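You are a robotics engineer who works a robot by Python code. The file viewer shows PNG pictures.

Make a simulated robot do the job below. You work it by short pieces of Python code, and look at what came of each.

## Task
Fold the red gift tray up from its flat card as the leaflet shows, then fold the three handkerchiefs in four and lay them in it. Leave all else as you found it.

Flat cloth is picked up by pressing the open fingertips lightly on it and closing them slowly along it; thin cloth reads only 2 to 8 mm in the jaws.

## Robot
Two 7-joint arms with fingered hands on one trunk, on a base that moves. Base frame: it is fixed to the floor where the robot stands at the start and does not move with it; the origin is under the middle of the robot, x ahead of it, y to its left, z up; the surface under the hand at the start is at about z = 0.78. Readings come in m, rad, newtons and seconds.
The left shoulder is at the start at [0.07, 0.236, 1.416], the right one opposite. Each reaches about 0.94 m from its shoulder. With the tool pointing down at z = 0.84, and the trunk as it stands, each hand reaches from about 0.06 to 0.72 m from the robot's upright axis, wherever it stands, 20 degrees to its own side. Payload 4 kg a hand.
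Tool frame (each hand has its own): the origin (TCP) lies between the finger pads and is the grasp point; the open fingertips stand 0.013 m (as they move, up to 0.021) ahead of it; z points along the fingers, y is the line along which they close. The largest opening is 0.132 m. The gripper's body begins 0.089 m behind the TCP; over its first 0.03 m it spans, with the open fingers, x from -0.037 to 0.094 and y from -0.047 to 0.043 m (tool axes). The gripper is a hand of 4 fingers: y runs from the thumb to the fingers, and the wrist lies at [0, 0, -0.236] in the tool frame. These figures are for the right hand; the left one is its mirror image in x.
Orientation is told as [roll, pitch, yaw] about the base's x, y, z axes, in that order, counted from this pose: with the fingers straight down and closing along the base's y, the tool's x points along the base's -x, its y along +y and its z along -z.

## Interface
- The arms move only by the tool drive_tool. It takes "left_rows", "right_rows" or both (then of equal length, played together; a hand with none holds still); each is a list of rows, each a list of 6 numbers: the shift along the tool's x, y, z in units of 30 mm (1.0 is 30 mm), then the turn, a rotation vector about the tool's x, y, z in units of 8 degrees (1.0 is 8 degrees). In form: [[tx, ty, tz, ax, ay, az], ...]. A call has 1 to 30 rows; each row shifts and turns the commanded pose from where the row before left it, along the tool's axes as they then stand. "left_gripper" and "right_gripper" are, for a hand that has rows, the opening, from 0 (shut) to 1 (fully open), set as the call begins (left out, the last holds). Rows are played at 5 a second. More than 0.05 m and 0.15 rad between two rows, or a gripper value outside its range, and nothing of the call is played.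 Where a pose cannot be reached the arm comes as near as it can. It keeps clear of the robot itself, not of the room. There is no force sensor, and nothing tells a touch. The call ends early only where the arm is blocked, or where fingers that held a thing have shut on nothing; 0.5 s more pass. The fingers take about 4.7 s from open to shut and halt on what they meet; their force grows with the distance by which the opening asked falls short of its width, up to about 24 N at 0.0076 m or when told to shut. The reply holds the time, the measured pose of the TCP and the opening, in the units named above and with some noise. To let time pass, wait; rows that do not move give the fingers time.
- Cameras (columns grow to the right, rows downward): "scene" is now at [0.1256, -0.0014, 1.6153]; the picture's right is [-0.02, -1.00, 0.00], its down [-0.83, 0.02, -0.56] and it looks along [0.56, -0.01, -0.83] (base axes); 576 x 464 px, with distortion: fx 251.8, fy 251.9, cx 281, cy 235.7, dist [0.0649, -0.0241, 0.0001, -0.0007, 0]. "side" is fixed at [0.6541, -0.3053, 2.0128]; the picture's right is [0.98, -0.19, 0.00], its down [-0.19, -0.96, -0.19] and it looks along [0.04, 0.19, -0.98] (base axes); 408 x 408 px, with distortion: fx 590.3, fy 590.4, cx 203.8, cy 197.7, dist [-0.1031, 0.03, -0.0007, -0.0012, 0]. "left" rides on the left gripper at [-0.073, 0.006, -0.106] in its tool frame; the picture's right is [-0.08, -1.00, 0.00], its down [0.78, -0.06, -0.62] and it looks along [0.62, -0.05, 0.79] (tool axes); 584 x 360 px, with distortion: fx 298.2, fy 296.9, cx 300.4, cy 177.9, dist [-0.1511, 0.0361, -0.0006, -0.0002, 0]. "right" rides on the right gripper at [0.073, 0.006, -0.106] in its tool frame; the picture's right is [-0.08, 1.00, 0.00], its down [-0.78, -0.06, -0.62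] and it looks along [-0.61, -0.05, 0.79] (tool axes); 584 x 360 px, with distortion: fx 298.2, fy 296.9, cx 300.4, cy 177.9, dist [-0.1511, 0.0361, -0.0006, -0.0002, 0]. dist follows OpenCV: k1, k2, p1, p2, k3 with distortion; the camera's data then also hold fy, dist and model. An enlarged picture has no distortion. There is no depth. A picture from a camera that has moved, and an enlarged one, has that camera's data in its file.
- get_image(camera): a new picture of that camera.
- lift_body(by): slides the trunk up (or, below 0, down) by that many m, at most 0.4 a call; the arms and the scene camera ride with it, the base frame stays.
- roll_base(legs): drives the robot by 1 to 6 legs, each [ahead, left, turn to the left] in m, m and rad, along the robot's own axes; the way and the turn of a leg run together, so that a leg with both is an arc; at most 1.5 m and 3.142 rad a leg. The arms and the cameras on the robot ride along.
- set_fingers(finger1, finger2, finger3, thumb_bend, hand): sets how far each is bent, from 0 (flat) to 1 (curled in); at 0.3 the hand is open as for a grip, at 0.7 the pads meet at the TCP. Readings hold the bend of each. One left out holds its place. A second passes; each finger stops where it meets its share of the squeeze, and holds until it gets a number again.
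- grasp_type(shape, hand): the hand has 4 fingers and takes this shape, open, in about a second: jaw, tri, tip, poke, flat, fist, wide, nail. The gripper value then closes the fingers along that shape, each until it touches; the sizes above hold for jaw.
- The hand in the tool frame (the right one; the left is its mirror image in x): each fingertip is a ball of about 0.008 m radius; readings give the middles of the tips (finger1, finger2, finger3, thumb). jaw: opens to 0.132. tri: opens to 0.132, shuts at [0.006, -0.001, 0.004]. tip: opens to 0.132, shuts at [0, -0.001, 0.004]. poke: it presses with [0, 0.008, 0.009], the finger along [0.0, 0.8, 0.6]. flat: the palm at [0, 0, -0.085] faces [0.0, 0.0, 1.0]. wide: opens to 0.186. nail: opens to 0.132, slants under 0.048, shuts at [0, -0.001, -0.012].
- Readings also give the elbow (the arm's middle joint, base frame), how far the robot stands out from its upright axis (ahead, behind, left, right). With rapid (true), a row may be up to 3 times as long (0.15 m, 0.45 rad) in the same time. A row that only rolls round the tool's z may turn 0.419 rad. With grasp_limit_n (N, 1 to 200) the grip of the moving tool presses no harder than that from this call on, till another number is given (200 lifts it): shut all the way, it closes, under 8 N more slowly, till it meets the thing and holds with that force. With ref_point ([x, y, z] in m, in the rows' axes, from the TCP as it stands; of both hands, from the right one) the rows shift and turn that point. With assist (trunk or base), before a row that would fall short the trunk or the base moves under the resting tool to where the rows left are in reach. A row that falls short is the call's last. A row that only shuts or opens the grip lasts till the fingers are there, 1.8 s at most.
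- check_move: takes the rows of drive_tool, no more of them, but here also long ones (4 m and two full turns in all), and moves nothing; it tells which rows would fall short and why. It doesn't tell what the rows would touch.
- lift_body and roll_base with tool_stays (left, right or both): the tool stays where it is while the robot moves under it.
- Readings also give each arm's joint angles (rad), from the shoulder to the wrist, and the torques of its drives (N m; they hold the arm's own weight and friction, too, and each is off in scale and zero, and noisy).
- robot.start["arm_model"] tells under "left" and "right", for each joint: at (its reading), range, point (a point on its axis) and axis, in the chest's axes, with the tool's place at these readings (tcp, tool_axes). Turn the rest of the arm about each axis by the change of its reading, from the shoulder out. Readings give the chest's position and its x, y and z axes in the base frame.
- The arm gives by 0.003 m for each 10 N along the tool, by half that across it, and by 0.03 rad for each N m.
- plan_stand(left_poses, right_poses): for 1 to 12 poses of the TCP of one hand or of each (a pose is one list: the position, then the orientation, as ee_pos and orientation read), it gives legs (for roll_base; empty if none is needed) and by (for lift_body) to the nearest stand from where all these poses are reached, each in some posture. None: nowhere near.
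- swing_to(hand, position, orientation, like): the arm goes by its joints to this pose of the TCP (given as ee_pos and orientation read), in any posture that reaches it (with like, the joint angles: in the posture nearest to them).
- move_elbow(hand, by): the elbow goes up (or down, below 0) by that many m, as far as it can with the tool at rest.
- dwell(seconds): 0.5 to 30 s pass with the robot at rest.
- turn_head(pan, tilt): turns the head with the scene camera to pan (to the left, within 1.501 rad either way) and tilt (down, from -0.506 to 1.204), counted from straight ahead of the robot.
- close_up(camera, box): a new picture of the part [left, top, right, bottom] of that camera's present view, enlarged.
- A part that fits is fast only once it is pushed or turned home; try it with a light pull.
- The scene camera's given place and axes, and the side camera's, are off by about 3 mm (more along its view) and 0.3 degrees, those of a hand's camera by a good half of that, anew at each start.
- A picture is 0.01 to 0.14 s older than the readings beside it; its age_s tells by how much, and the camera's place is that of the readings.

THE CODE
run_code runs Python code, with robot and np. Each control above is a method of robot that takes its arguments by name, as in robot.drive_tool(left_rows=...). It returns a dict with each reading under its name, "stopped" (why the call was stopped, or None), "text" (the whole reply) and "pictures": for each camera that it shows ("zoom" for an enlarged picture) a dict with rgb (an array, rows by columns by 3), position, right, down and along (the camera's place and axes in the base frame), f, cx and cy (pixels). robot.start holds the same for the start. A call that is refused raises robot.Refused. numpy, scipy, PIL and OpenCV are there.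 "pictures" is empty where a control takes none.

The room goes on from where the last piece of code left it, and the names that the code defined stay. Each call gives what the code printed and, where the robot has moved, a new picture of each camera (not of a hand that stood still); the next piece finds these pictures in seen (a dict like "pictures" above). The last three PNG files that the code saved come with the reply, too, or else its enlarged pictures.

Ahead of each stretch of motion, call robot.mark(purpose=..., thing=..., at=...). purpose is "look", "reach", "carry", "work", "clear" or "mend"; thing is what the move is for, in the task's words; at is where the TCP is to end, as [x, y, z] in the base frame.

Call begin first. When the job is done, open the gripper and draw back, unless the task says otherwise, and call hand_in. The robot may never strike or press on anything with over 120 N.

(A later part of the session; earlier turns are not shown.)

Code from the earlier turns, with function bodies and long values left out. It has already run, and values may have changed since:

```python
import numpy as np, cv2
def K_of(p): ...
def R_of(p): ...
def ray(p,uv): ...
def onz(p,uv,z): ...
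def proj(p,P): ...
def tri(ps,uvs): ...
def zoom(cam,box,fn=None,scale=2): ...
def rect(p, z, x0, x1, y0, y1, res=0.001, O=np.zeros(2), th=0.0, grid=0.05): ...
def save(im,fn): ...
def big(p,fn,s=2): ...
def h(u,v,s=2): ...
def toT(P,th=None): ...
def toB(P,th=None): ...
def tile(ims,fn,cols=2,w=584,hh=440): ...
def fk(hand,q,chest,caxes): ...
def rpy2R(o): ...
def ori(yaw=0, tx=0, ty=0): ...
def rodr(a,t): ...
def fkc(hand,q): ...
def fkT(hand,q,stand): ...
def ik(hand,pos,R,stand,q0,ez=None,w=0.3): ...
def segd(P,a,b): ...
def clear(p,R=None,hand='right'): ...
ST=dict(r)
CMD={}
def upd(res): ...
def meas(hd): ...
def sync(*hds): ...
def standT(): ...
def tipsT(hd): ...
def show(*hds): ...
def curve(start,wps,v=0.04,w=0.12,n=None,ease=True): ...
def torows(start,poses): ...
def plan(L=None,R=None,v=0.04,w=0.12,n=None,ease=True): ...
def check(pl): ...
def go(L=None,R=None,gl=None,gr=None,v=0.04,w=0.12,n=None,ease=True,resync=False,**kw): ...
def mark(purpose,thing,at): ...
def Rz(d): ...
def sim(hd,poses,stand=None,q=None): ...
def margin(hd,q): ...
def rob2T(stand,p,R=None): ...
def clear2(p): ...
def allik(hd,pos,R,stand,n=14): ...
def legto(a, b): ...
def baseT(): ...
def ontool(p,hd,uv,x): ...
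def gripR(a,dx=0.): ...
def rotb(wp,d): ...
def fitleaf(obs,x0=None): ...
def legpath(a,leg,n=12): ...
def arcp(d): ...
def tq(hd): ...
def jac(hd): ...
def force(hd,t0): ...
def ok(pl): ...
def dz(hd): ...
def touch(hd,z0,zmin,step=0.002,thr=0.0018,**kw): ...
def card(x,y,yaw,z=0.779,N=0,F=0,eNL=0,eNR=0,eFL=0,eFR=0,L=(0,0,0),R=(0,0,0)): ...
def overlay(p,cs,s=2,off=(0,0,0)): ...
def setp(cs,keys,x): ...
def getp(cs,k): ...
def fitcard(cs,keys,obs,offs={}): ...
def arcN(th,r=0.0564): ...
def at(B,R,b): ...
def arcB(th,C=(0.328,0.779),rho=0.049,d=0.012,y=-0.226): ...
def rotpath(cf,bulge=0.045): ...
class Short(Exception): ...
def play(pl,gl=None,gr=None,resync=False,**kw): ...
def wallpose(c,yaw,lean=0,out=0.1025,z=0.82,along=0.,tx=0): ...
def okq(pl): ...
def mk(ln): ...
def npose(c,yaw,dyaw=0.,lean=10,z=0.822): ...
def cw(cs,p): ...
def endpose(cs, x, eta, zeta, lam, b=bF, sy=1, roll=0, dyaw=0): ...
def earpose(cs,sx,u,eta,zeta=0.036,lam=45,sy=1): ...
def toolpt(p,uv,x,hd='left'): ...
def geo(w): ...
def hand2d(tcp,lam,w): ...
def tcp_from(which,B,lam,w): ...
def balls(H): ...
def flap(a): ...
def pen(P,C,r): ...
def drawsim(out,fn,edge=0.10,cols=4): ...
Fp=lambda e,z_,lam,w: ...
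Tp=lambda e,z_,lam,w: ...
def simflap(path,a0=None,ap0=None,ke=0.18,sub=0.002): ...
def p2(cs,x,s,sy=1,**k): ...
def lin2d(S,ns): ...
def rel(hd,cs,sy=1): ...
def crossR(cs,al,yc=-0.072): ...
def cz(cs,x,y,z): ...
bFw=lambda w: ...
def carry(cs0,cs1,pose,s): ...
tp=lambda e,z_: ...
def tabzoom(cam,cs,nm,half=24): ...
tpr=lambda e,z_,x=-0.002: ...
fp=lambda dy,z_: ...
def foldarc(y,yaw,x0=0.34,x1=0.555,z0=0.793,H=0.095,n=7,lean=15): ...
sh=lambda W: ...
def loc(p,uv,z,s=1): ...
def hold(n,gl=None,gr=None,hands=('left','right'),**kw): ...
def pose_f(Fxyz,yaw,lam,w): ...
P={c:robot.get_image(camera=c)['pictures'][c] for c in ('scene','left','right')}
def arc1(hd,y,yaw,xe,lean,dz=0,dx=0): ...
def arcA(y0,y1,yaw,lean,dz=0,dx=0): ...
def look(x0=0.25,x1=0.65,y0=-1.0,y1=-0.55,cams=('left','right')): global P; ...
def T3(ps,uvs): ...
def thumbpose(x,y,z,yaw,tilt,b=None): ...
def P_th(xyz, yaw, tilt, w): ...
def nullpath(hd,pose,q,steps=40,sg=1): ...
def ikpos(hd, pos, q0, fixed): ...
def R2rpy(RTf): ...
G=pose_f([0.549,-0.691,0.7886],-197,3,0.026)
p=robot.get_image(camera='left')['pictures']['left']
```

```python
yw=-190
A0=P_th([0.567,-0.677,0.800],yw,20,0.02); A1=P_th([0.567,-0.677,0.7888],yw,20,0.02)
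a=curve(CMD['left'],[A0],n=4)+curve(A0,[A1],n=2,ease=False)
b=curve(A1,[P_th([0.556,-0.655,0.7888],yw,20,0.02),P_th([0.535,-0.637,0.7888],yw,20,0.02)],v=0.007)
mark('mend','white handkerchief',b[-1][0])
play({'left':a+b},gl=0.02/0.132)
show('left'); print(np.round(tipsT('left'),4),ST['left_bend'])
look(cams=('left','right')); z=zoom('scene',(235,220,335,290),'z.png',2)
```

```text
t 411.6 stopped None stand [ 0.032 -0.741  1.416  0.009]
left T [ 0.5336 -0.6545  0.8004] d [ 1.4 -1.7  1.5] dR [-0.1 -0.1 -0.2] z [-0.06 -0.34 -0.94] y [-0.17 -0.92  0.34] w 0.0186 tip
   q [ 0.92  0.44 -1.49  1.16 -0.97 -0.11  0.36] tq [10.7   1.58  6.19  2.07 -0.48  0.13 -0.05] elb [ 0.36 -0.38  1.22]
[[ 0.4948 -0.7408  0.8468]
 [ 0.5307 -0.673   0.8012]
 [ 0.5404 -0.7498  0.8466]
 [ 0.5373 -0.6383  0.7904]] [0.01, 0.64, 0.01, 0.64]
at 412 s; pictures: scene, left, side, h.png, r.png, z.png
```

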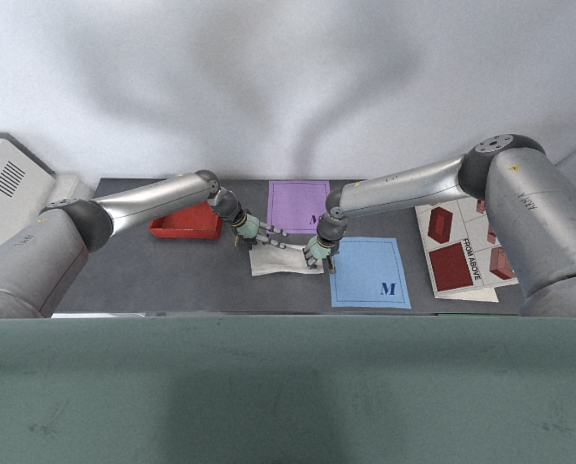

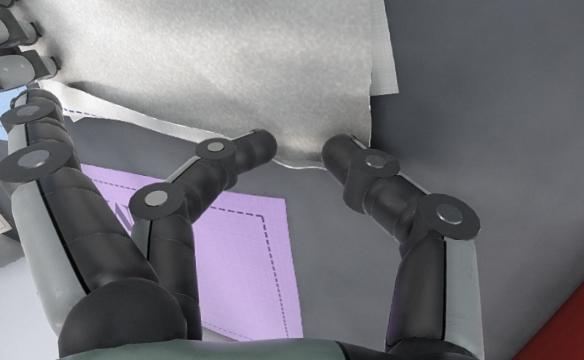

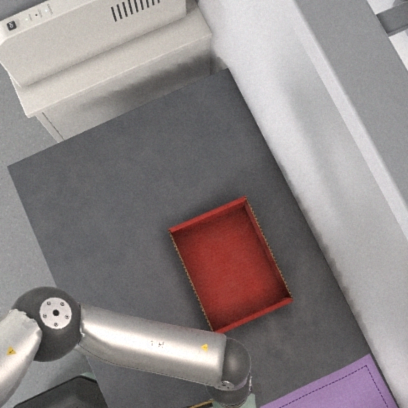

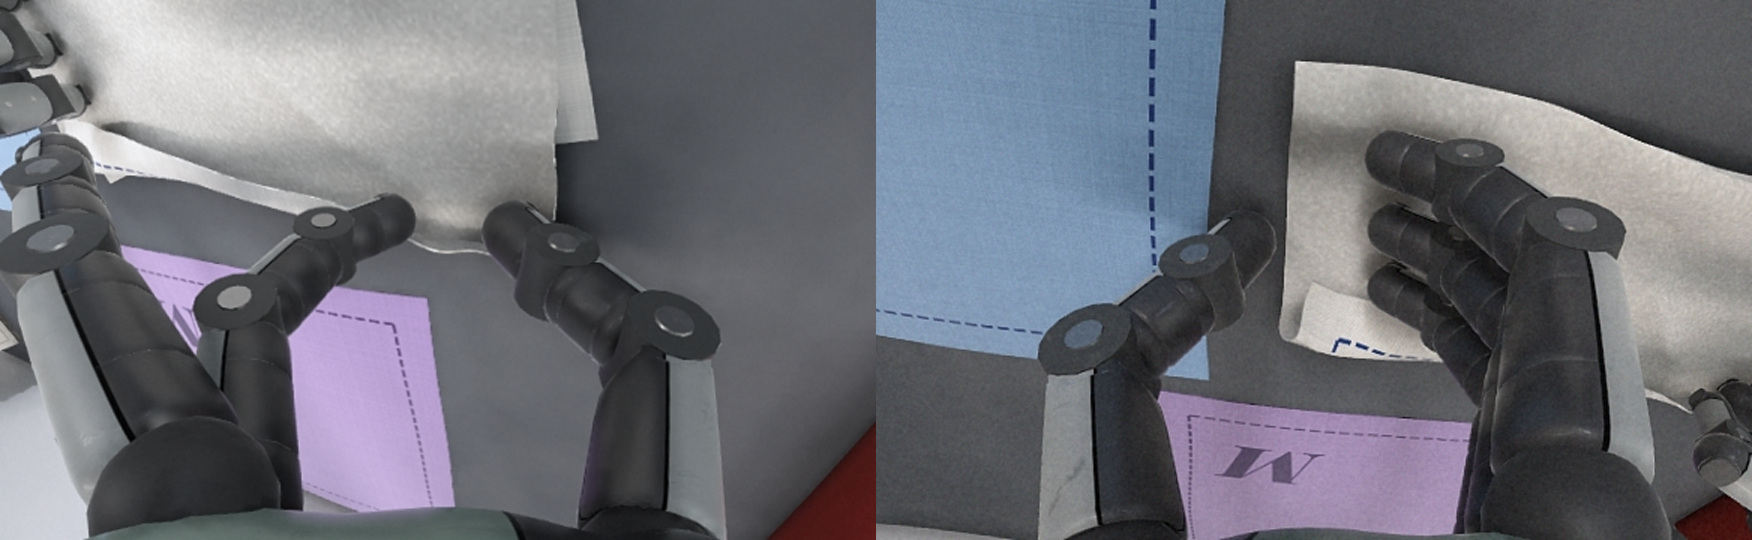

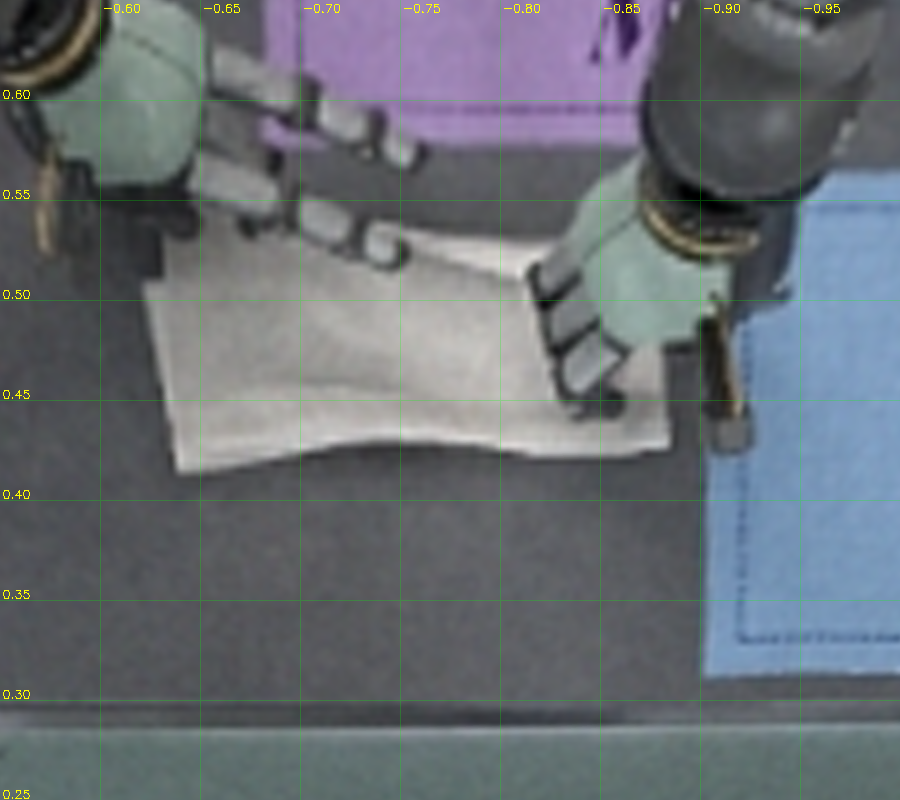

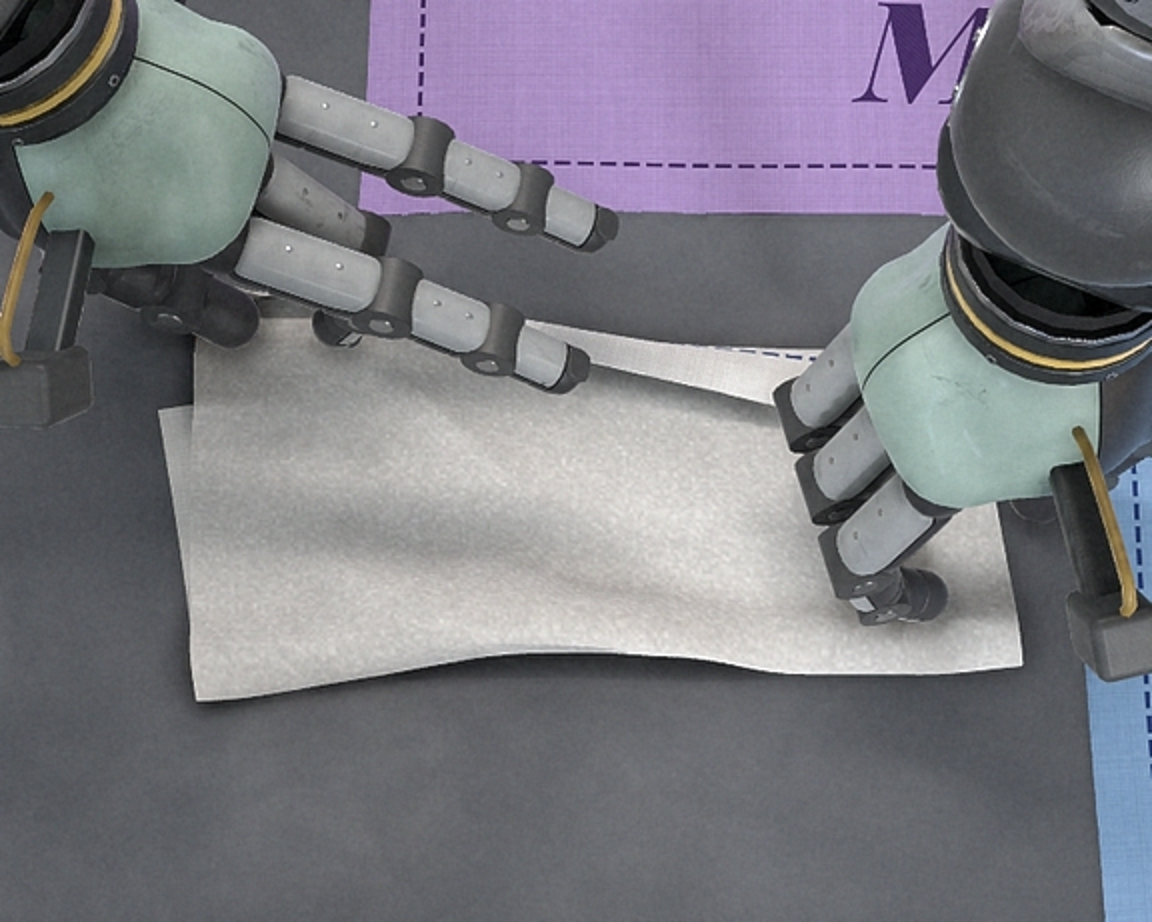

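```python
b=curve(CMD['left'],[P_th([0.5175,-0.628,0.7888],yw,20,0.02)],v=0.006,ease=False)
mark('mend','white handkerchief',b[-1][0])
play({'left':b})
show('left'); print(np.round(tipsT('left'),4),ST['left_bend'])
look(cams=('left','right')); z=zoom('scene',(235,220,335,290),'z.png',2)
```

```text
t 412.9 stopped None stand [ 0.032 -0.741  1.416  0.009]
left T [ 0.5161 -0.6456  0.8007] d [ 1.4 -1.8  1.8] dR [-0.2 -0.1 -0.2] z [-0.06 -0.34 -0.94] y [-0.17 -0.92  0.34] w 0.0203 tip
   q [ 0.89  0.5  -1.48  1.25 -0.96 -0.14  0.38] tq [ 9.98  1.84  6.02  2.64 -0.39  0.25 -0.08] elb [ 0.35 -0.36  1.22]
[[ 0.4773 -0.7319  0.8472]
 [ 0.5133 -0.6641  0.8015]
 [ 0.523  -0.7408  0.847 ]
 [ 0.5192 -0.6272  0.79  ]] [0.01, 0.64, 0.01, 0.63]
at 413 s; pictures: scene, left, side, h.png, r.png, z.png
```

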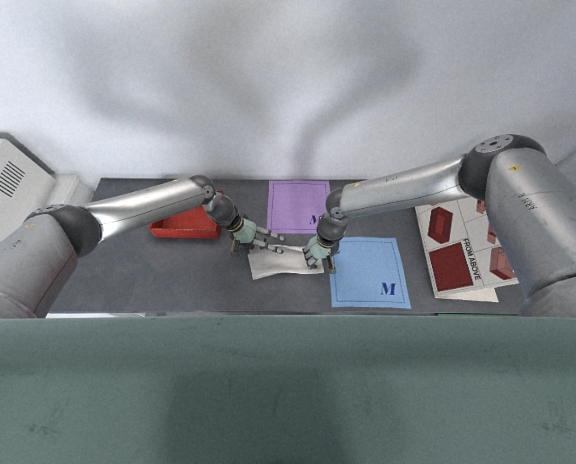

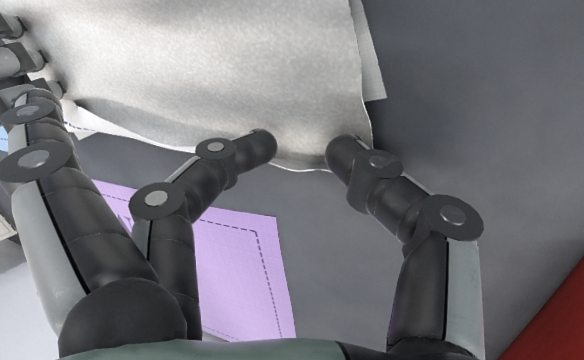

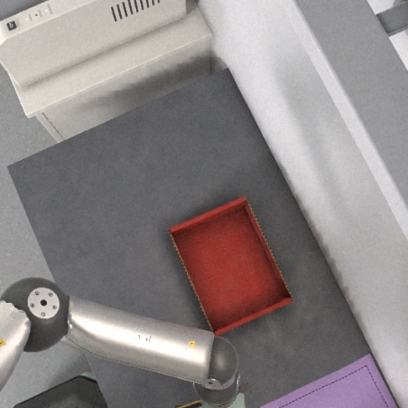

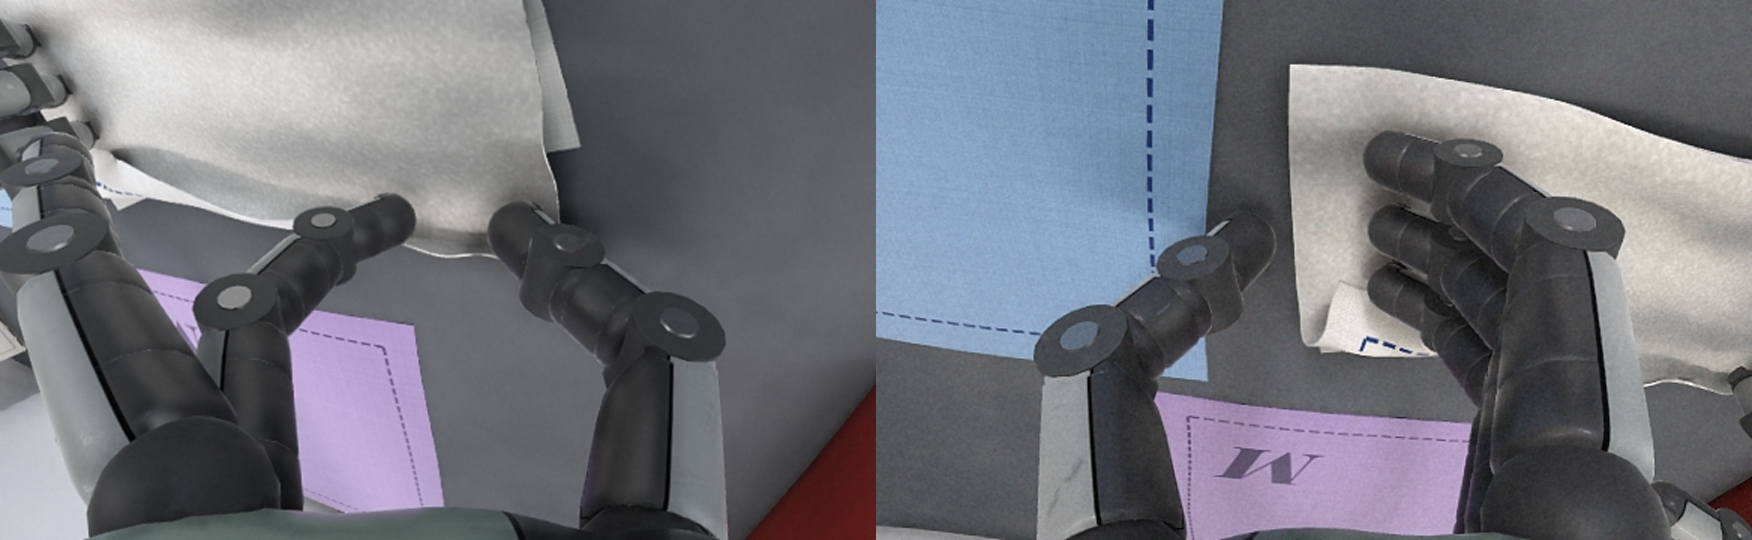

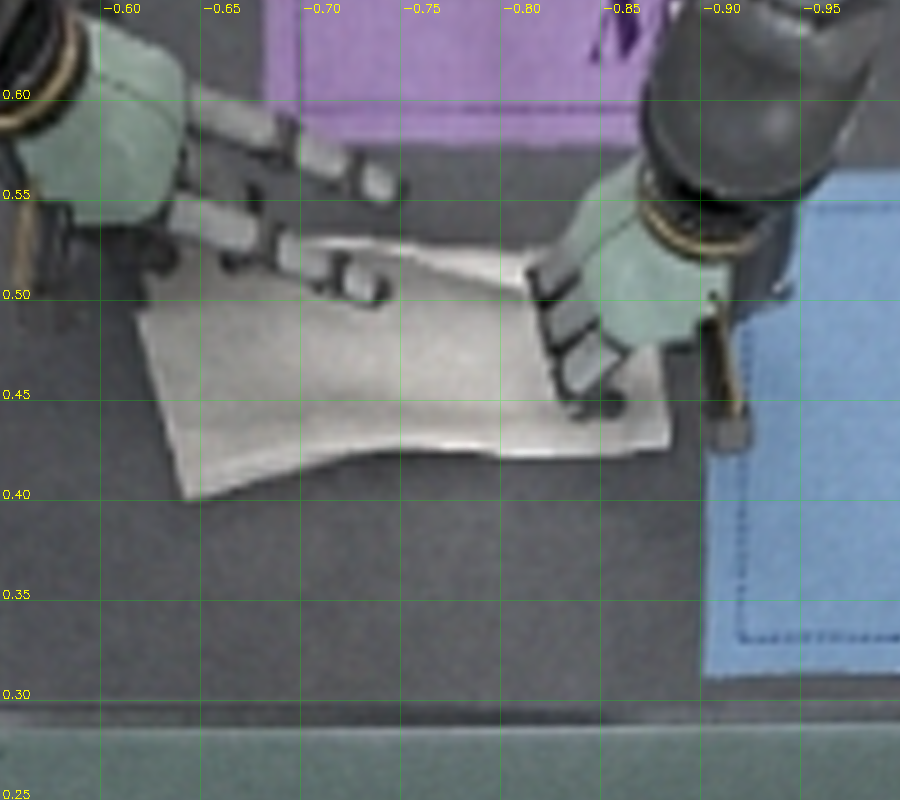

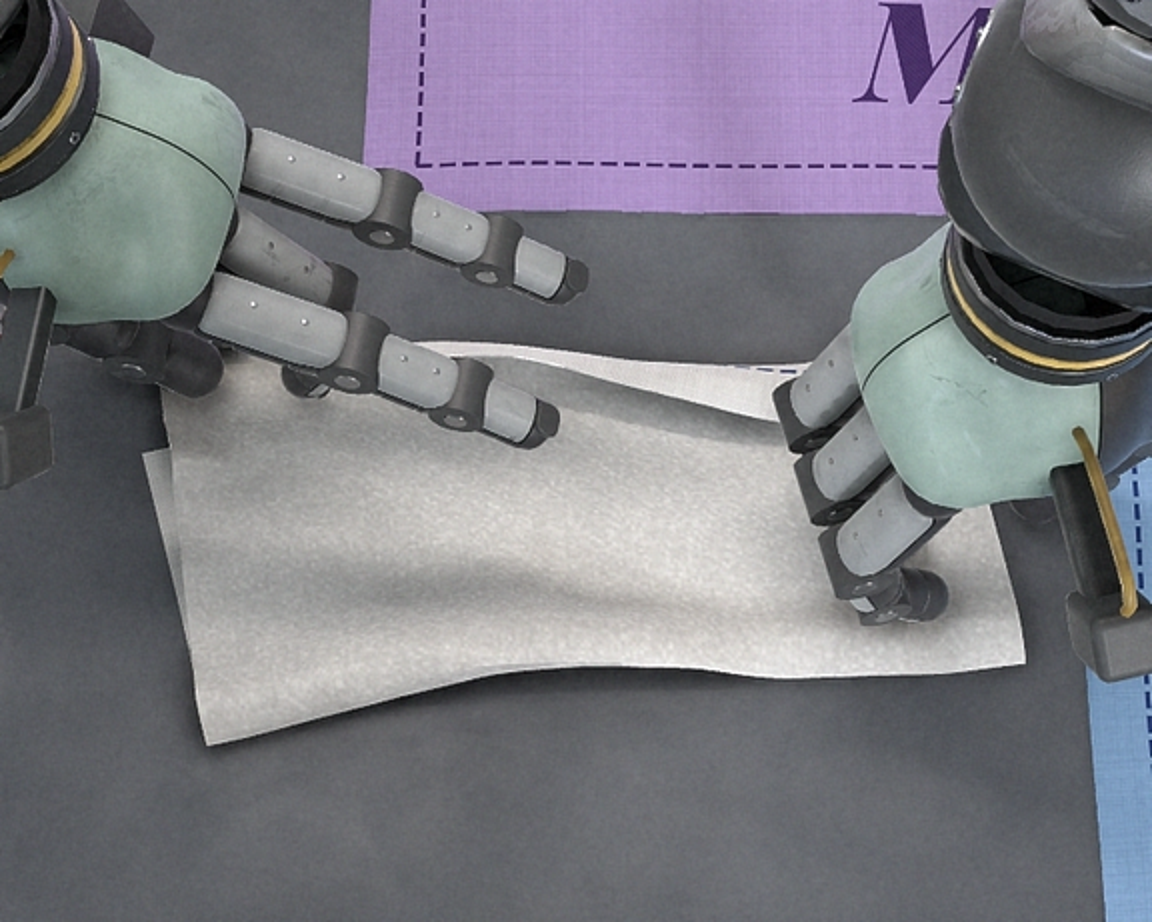

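```python
cl=CMD['left']; cr=CMD['right']
WL=[(cl[0]+[0,0.002,0.02],cl[1]),(np.array([0.47,-0.575,0.87]),ori(-180))]
WR=[(cr[0]+[0,0,0.02],cr[1]),(np.array([0.50,-0.835,0.85]),ori(-35)),(np.array([0.515,-0.775,0.86]),ori(-90))]
pl=plan(L=WL,R=WR,v=0.02,w=0.14); print(len(pl['left']),okq(pl))
mark('mend','white handkerchief',WR[-1][0])
play(pl,gr=0.04/0.132)
show()
look(cams=('left','right')); z=zoom('scene',(235,220,335,290),'z.png',2)
```

```text
15 (True, '')
t 417.2 stopped None stand [ 0.033 -0.74   1.416  0.009]
left T [ 0.4704 -0.5743  0.8688] d [ 0.4  0.7 -1.2] dR [-0.2  0.2 -0.1] z [-0. -0. -1.] y [-0. -1.  0.] w 0.0197 tip
   q [ 1.04  0.62 -1.58  1.68 -1.28 -0.46  0.99] tq [11.2   0.88 10.1   4.35  0.02  0.24 -0.14] elb [ 0.35 -0.33  1.26]
right T [ 0.5162 -0.7755  0.8608] d [ 1.2 -0.5  0.8] dR [-0.2 -0.1 -0.1] z [ 0. -0. -1.] y [ 1. -0.  0.] w 0.0394 jaw
   q [ 1.16  0.22 -1.72  1.34 -1.23 -0.34  2.66] tq [18.94 -1.24  7.17  2.23  0.18 -0.11  0.05] elb [ 0.41 -1.02  1.27]
at 417 s; pictures: scene, right, left, side, h.png, r.png, z.png
```

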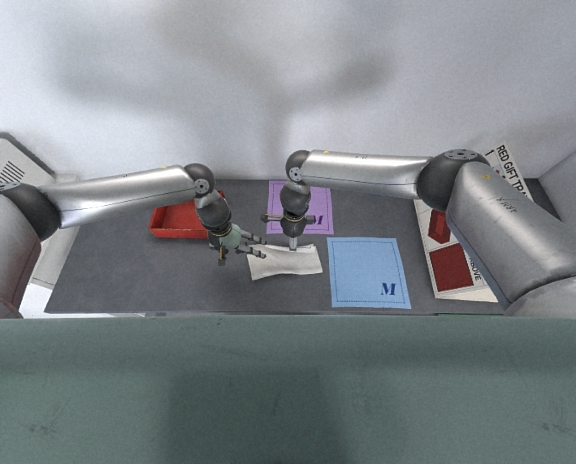

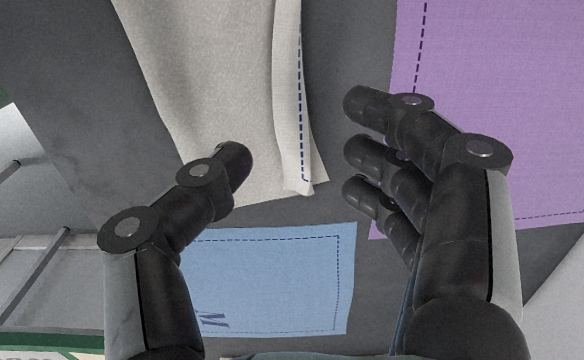

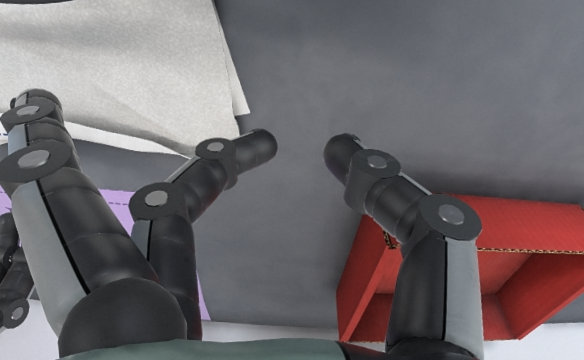

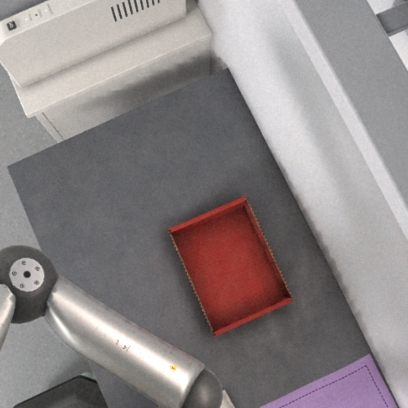

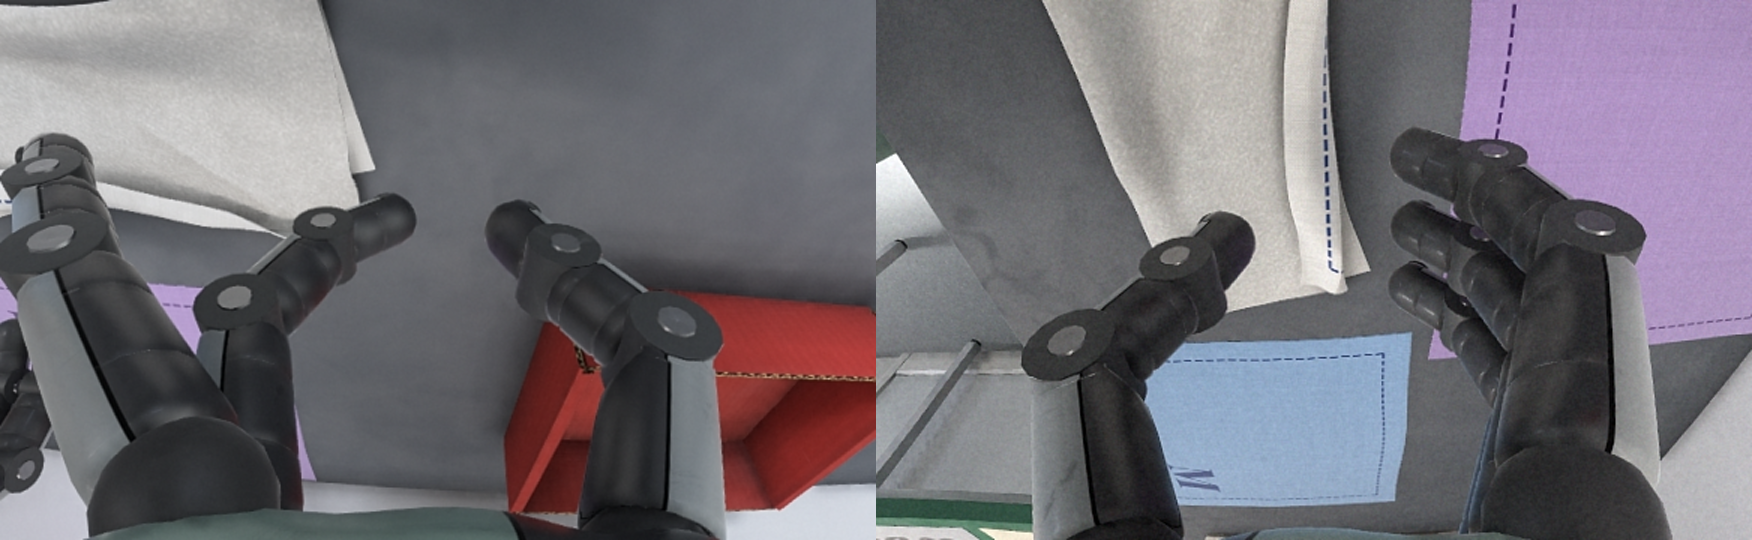

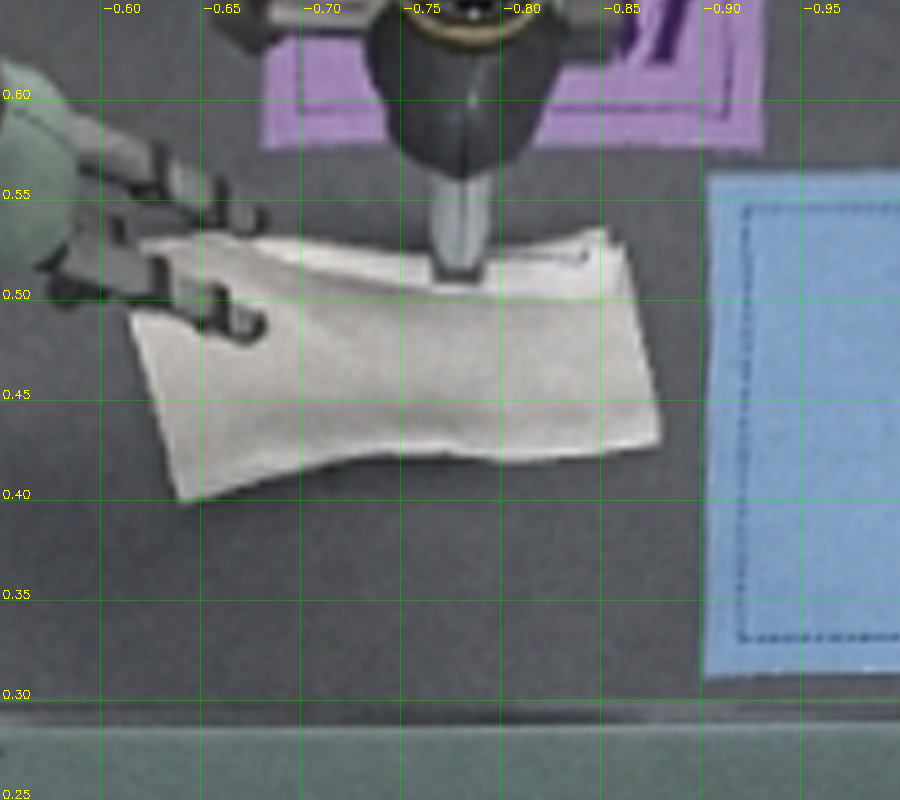

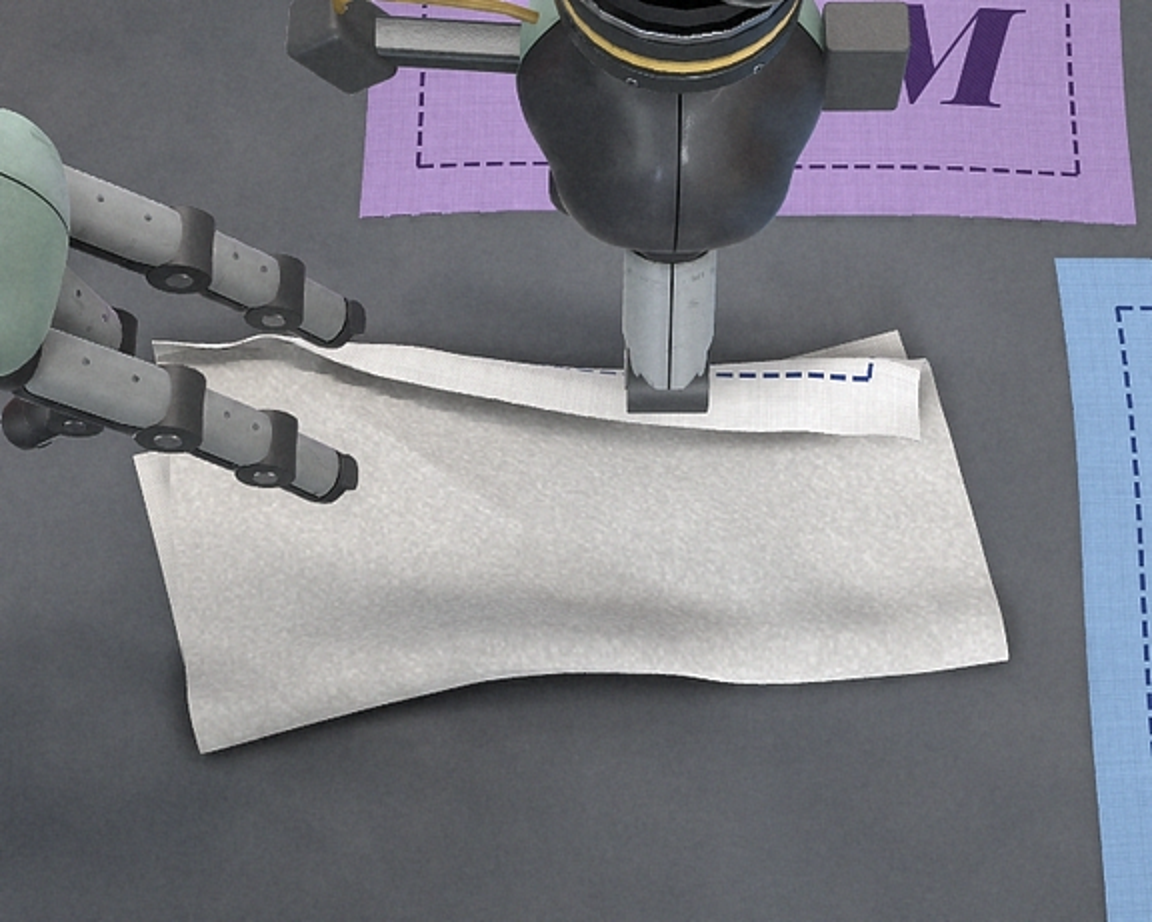

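```python
pr_=P['right']
for v in (10,40,70,110):
    row=pr_['rgb'][v].astype(float).mean(1)
    print(v,[int(x) for x in row[262:318:2]])
for zz in (0.780,0.790):
    print(zz,'hem',[np.round(loc(pr_,uv,zz),4).tolist() for uv in ((276,10),(272,40),(272,70),(274,110))],'ridge',[np.round(loc(pr_,uv,zz),4).tolist() for uv in ((302,10),(302,40),(303,70),(306,110))])
    print('   scene hem',[np.round(loc(z,uv,zz,2),4).tolist() for uv in ((540,411),(610,421),(720,431))],'ridge',[np.round(loc(z,uv,zz,2),4).tolist() for uv in ((540,363),(610,368),(720,366))])
print('bottom far-right',loc(pr_,(329,181),0.7755),loc(z,(898,331),0.775,2))
zr=zoom('right',(230,0,370,120),'z1.png',2)
```

```text
10 [185, 182, 165, 159, 139, 122, 124, 214, 218, 209, 210, 207, 206, 208, 199, 201, 199, 191, 183, 152, 50, 53, 60, 68, 68, 76, 82, 83]
40 [169, 165, 149, 126, 122, 183, 212, 209, 204, 209, 210, 207, 203, 193, 181, 182, 186, 179, 155, 153, 40, 55, 64, 67, 71, 73, 77, 81]
70 [170, 167, 151, 137, 124, 211, 199, 198, 198, 197, 190, 194, 192, 183, 181, 171, 169, 166, 165, 169, 163, 34, 44, 57, 61, 67, 68, 80]
110 [180, 184, 180, 155, 155, 159, 214, 214, 212, 209, 202, 196, 200, 190, 178, 170, 167, 169, 165, 34, 170, 163, 169, 40, 46, 58, 63, 71]
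0.78 hem [[0.5057, -0.7264, 0.78], [0.5013, -0.7431, 0.78], [0.4989, -0.7615, 0.78], [0.4966, -0.7892, 0.78]] ridge [[0.5205, -0.7277, 0.78], [0.5192, -0.7446, 0.78], [0.5184, -0.7631, 0.78], [0.5183, -0.791, 0.78]]
   scene hem [[0.5053, -0.7408, 0.78], [0.502, -0.7624, 0.78], [0.4989, -0.7963, 0.78]] ridge [[0.5216, -0.7407, 0.78], [0.52, -0.7626, 0.78], [0.5208, -0.7969, 0.78]]
0.79 hem [[0.5066, -0.7251, 0.79], [0.5024, -0.7409, 0.79], [0.5001, -0.7583, 0.79], [0.498, -0.7845, 0.79]] ridge [[0.5205, -0.7263, 0.79], [0.5193, -0.7424, 0.79], [0.5185, -0.7599, 0.79], [0.5185, -0.7862, 0.79]]
   scene hem [[0.5009, -0.7408, 0.79], [0.4977, -0.7622, 0.79], [0.4946, -0.7956, 0.79]] ridge [[0.517, -0.7407, 0.79], [0.5155, -0.7623, 0.79], [0.5163, -0.7962, 0.79]]
bottom far-right [ 0.5327 -0.8582  0.7755] [ 0.5355 -0.8537  0.775 ]
at 417 s; pictures: z1.png
```

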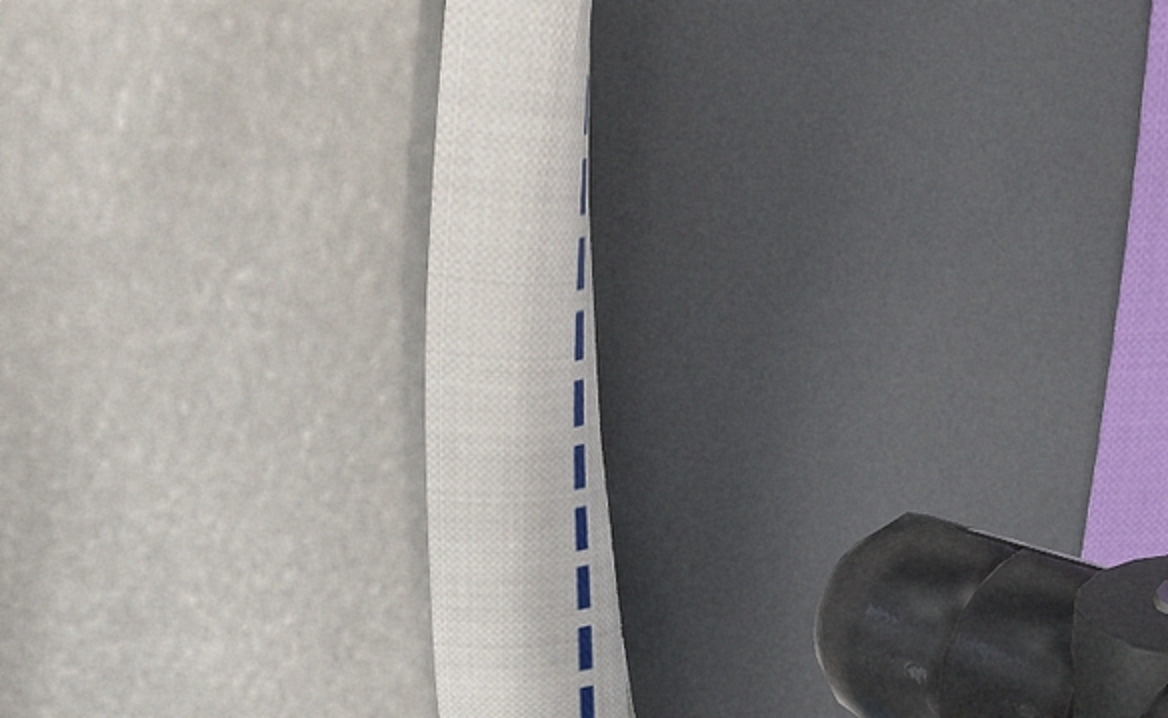

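```python
Rside=(np.array([0.545,-0.875,0.86]),ori(-85))
Lp=(np.array([0.5245,-0.694,0.7975]),ori(-105))
mark('mend','white handkerchief',Lp[0])
upd(robot.grasp_type(shape='jaw',hand='left'))
WL=[(np.array([0.50,-0.635,0.86]),ori(-140)),(Lp[0]+[0,0.003,0.04],Lp[1])]
pl={'left':curve(CMD['left'],WL,n=17),'right':curve(CMD['right'],[Rside],n=7)+[Rside]*10}
print(okq(pl))
play(pl,gl=0.036/0.132,gr=0.02/0.132)
show()
look(cams=('left','right'))
```

```text
(True, '')
t 422.7 stopped None stand [ 0.033 -0.741  1.417  0.009]
left T [ 0.5247 -0.6905  0.8376] d [0.2 0.5 0.1] dR [0.3 0.3 0. ] z [-0.01  0.   -1.  ] y [ 0.97 -0.26 -0.01] w 0.0368 jaw
   q [ 1.    0.23 -1.51  1.2  -1.29 -0.49  2.19] tq [13.26 -1.9   9.73  4.27 -0.02  0.2  -0.08] elb [ 0.39 -0.46  1.23]
right T [ 0.5459 -0.876   0.8606] d [ 0.9 -1.   0.6] dR [-0.2 -0.1 -0.1] z [ 0. -0. -1.] y [1.   0.09 0.  ] w 0.0203 jaw
   q [ 1.2   0.43 -1.76  1.38 -1.16 -0.27  2.41] tq [19.95 -0.19  7.66  1.35  0.01  0.03 -0.01] elb [ 0.4  -1.09  1.29]
at 423 s; pictures: scene, right, left, side, h.png, r.png
```

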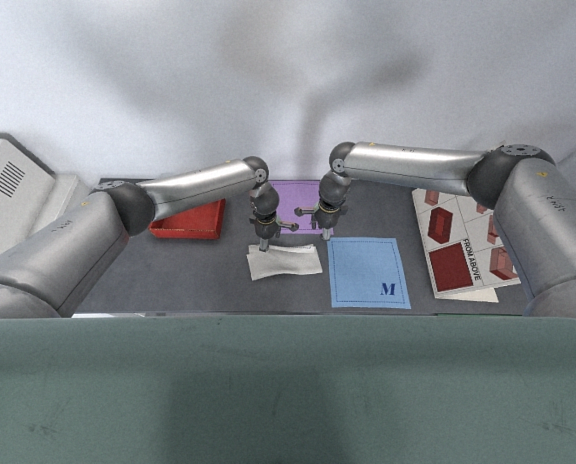

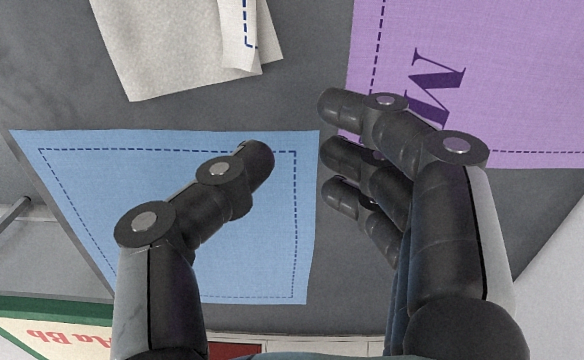

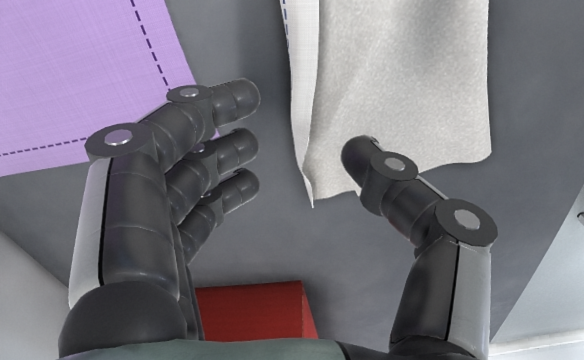

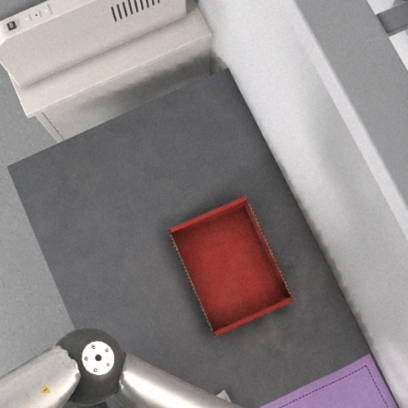

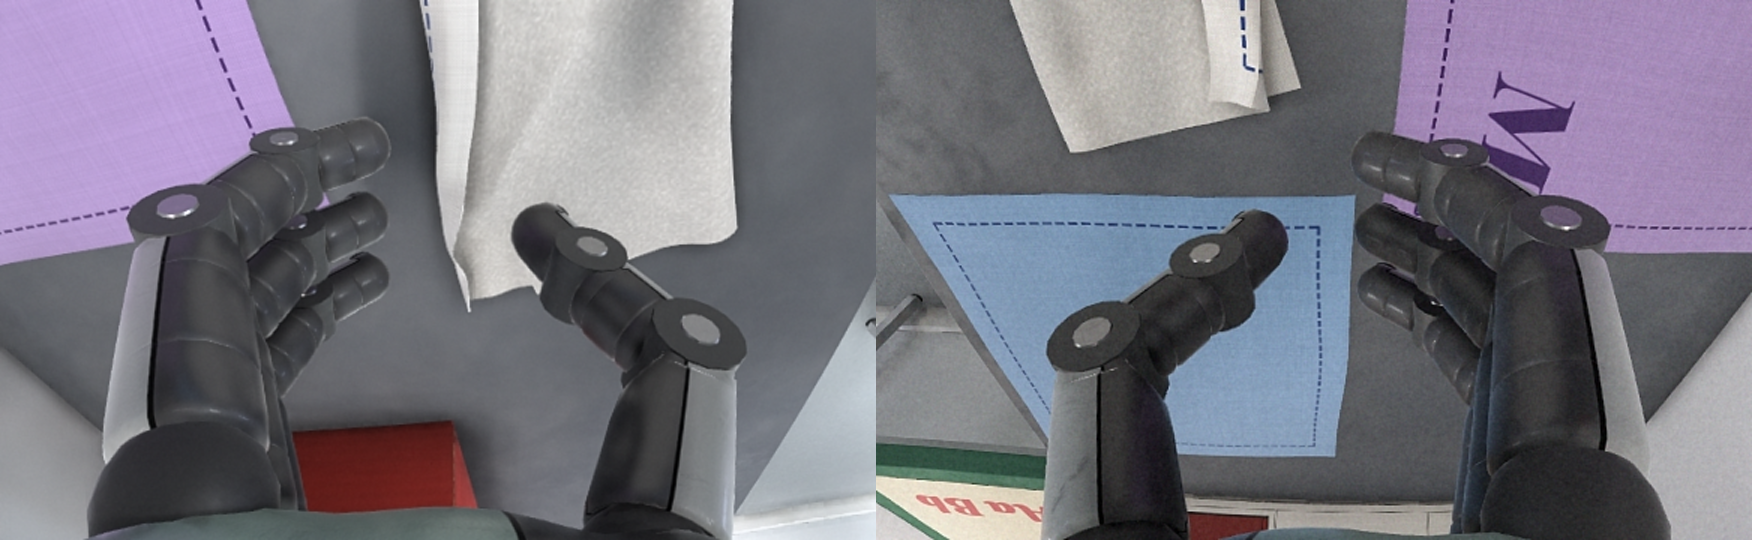

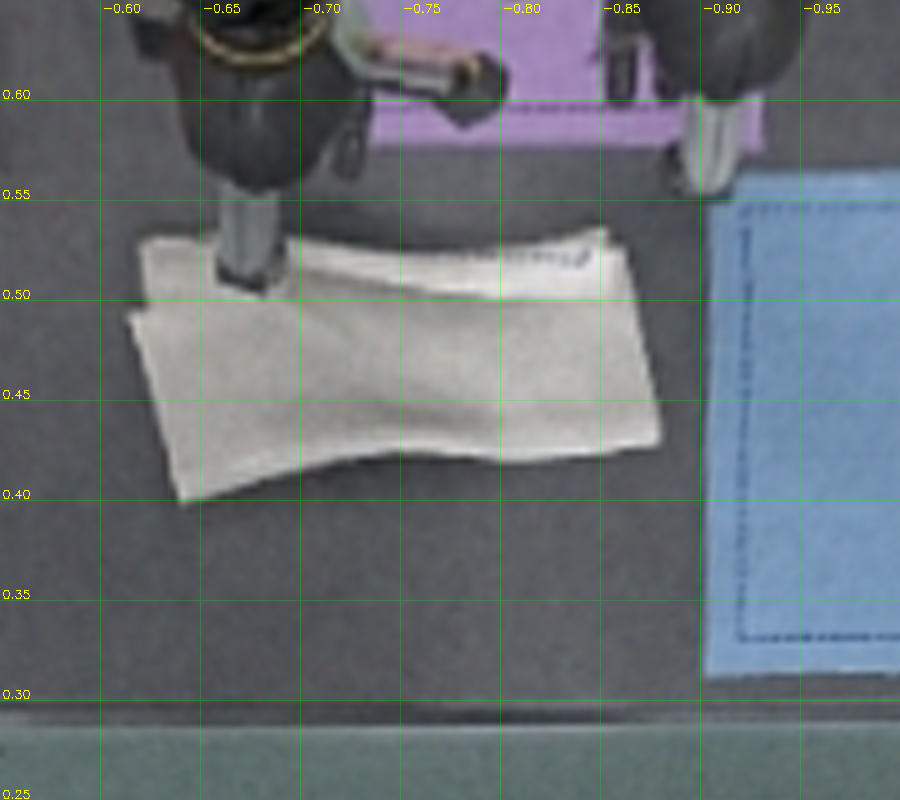

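```python
print([np.round(loc(P['left'],uv,0.792,1.5),4).tolist() for uv in ((473,120),(470,160),(436,120),(437,160))])
Lp=(np.array([0.5235,-0.694,0.7968]),ori(-103))
mark('mend','white handkerchief',Lp[0])
go(L=[Lp],v=0.012)
p1=robot.get_image(camera='left')['pictures']['left']; show('left')
r=upd(robot.set_fingers(finger2=0.78,thumb_bend=0.78,hand='left'))
show('left'); print(np.round(tipsT('left'),4),ST['left_bend'])
p=robot.get_image(camera='left')['pictures']['left']; tile([p1['rgb'],p['rgb']],'l.png',cols=2,w=876,hh=540)
```

```text
[[0.5135, -0.7082, 0.792], [0.517, -0.6933, 0.792], [0.5262, -0.7106, 0.792], [0.5289, -0.6956, 0.792]]
t 424.0 stopped None stand [ 0.033 -0.741  1.417  0.009]
left T [ 0.5229 -0.694   0.7959] d [-0.6  0.  -0.9] dR [-0.   0.3 -0.2] z [-0.01 -0.   -1.  ] y [ 0.97 -0.23 -0.  ] w 0.0368 jaw
   q [ 0.94  0.19 -1.53  1.08 -1.18 -0.49  2.11] tq [13.25 -1.41  8.73  5.16  0.13  0.06 -0.07] elb [ 0.38 -0.47  1.21]
t 425.3 stopped None stand [ 0.033 -0.741  1.417  0.009]
left T [ 0.5231 -0.6938  0.7964] d [-0.4  0.2 -0.4] dR [-0.1  0.2 -0.2] z [-0. -0. -1.] y [ 0.97 -0.23 -0.  ] w 0.0252 fingers
   q [ 0.94  0.19 -1.53  1.08 -1.18 -0.49  2.11] tq [13.47 -1.8   8.42  4.33  0.05  0.16 -0.21] elb [ 0.38 -0.47  1.21]
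[[ 0.5426 -0.7219  0.7923]
 [ 0.5322 -0.6952  0.7966]
 [ 0.5537 -0.6778  0.7912]
 [ 0.5169 -0.6917  0.7965]] [0.59, 0.71, 0.59, 0.69]
at 426 s; pictures: scene, left, side, l.png
```

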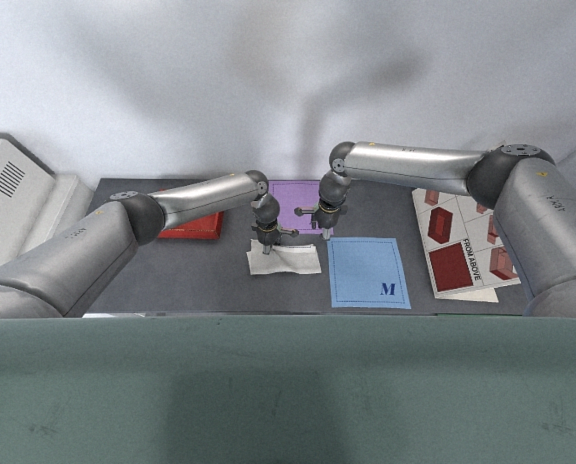

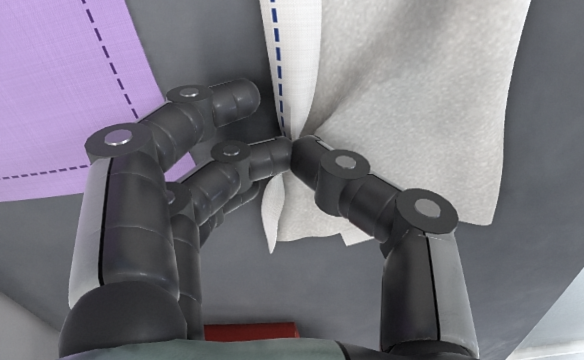

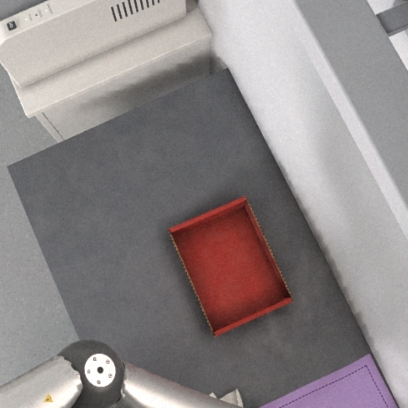

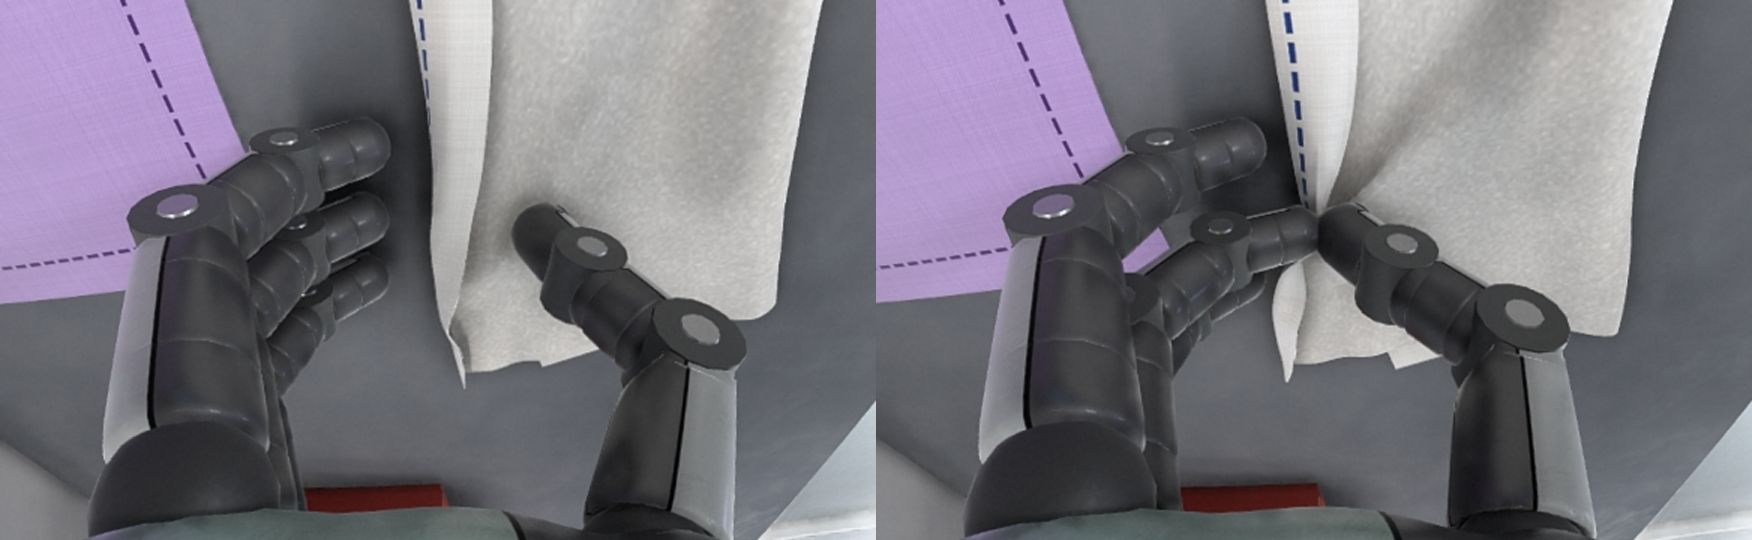

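```python
R_=CMD['left'][1]
W=[(np.array([0.512,-0.695,0.835]),R_),(np.array([0.475,-0.70,0.872]),ori(-98)),(np.array([0.42,-0.708,0.89]),ori(-92))]
mark('mend','white handkerchief',W[-1][0])
go(L=W,v=0.014)
show('left'); print(np.round(tipsT('left'),4),ST['left_bend'])
look(cams=('left','right'))
```

```text
t 428.6 stopped None stand [ 0.033 -0.741  1.417  0.009]
left T [ 0.4201 -0.7083  0.8896] d [ 0.1 -0.3 -0.4] dR [ 0.   0.3 -0.1] z [-0.  0. -1.] y [ 1.   -0.04 -0.  ] w 0.022 fingers
   q [ 1.17  0.28 -1.78  1.72 -1.31 -0.42  2.95] tq [12.15 -0.52 11.02  4.35 -0.12  0.21 -0.16] elb [ 0.41 -0.44  1.28]
[[ 0.4446 -0.7321  0.8854]
 [ 0.4309 -0.7094  0.8888]
 [ 0.447  -0.6867  0.8844]
 [ 0.418  -0.7082  0.8912]] [0.59, 0.7, 0.59, 0.73]
at 429 s; pictures: scene, left, side, h.png, r.png
```

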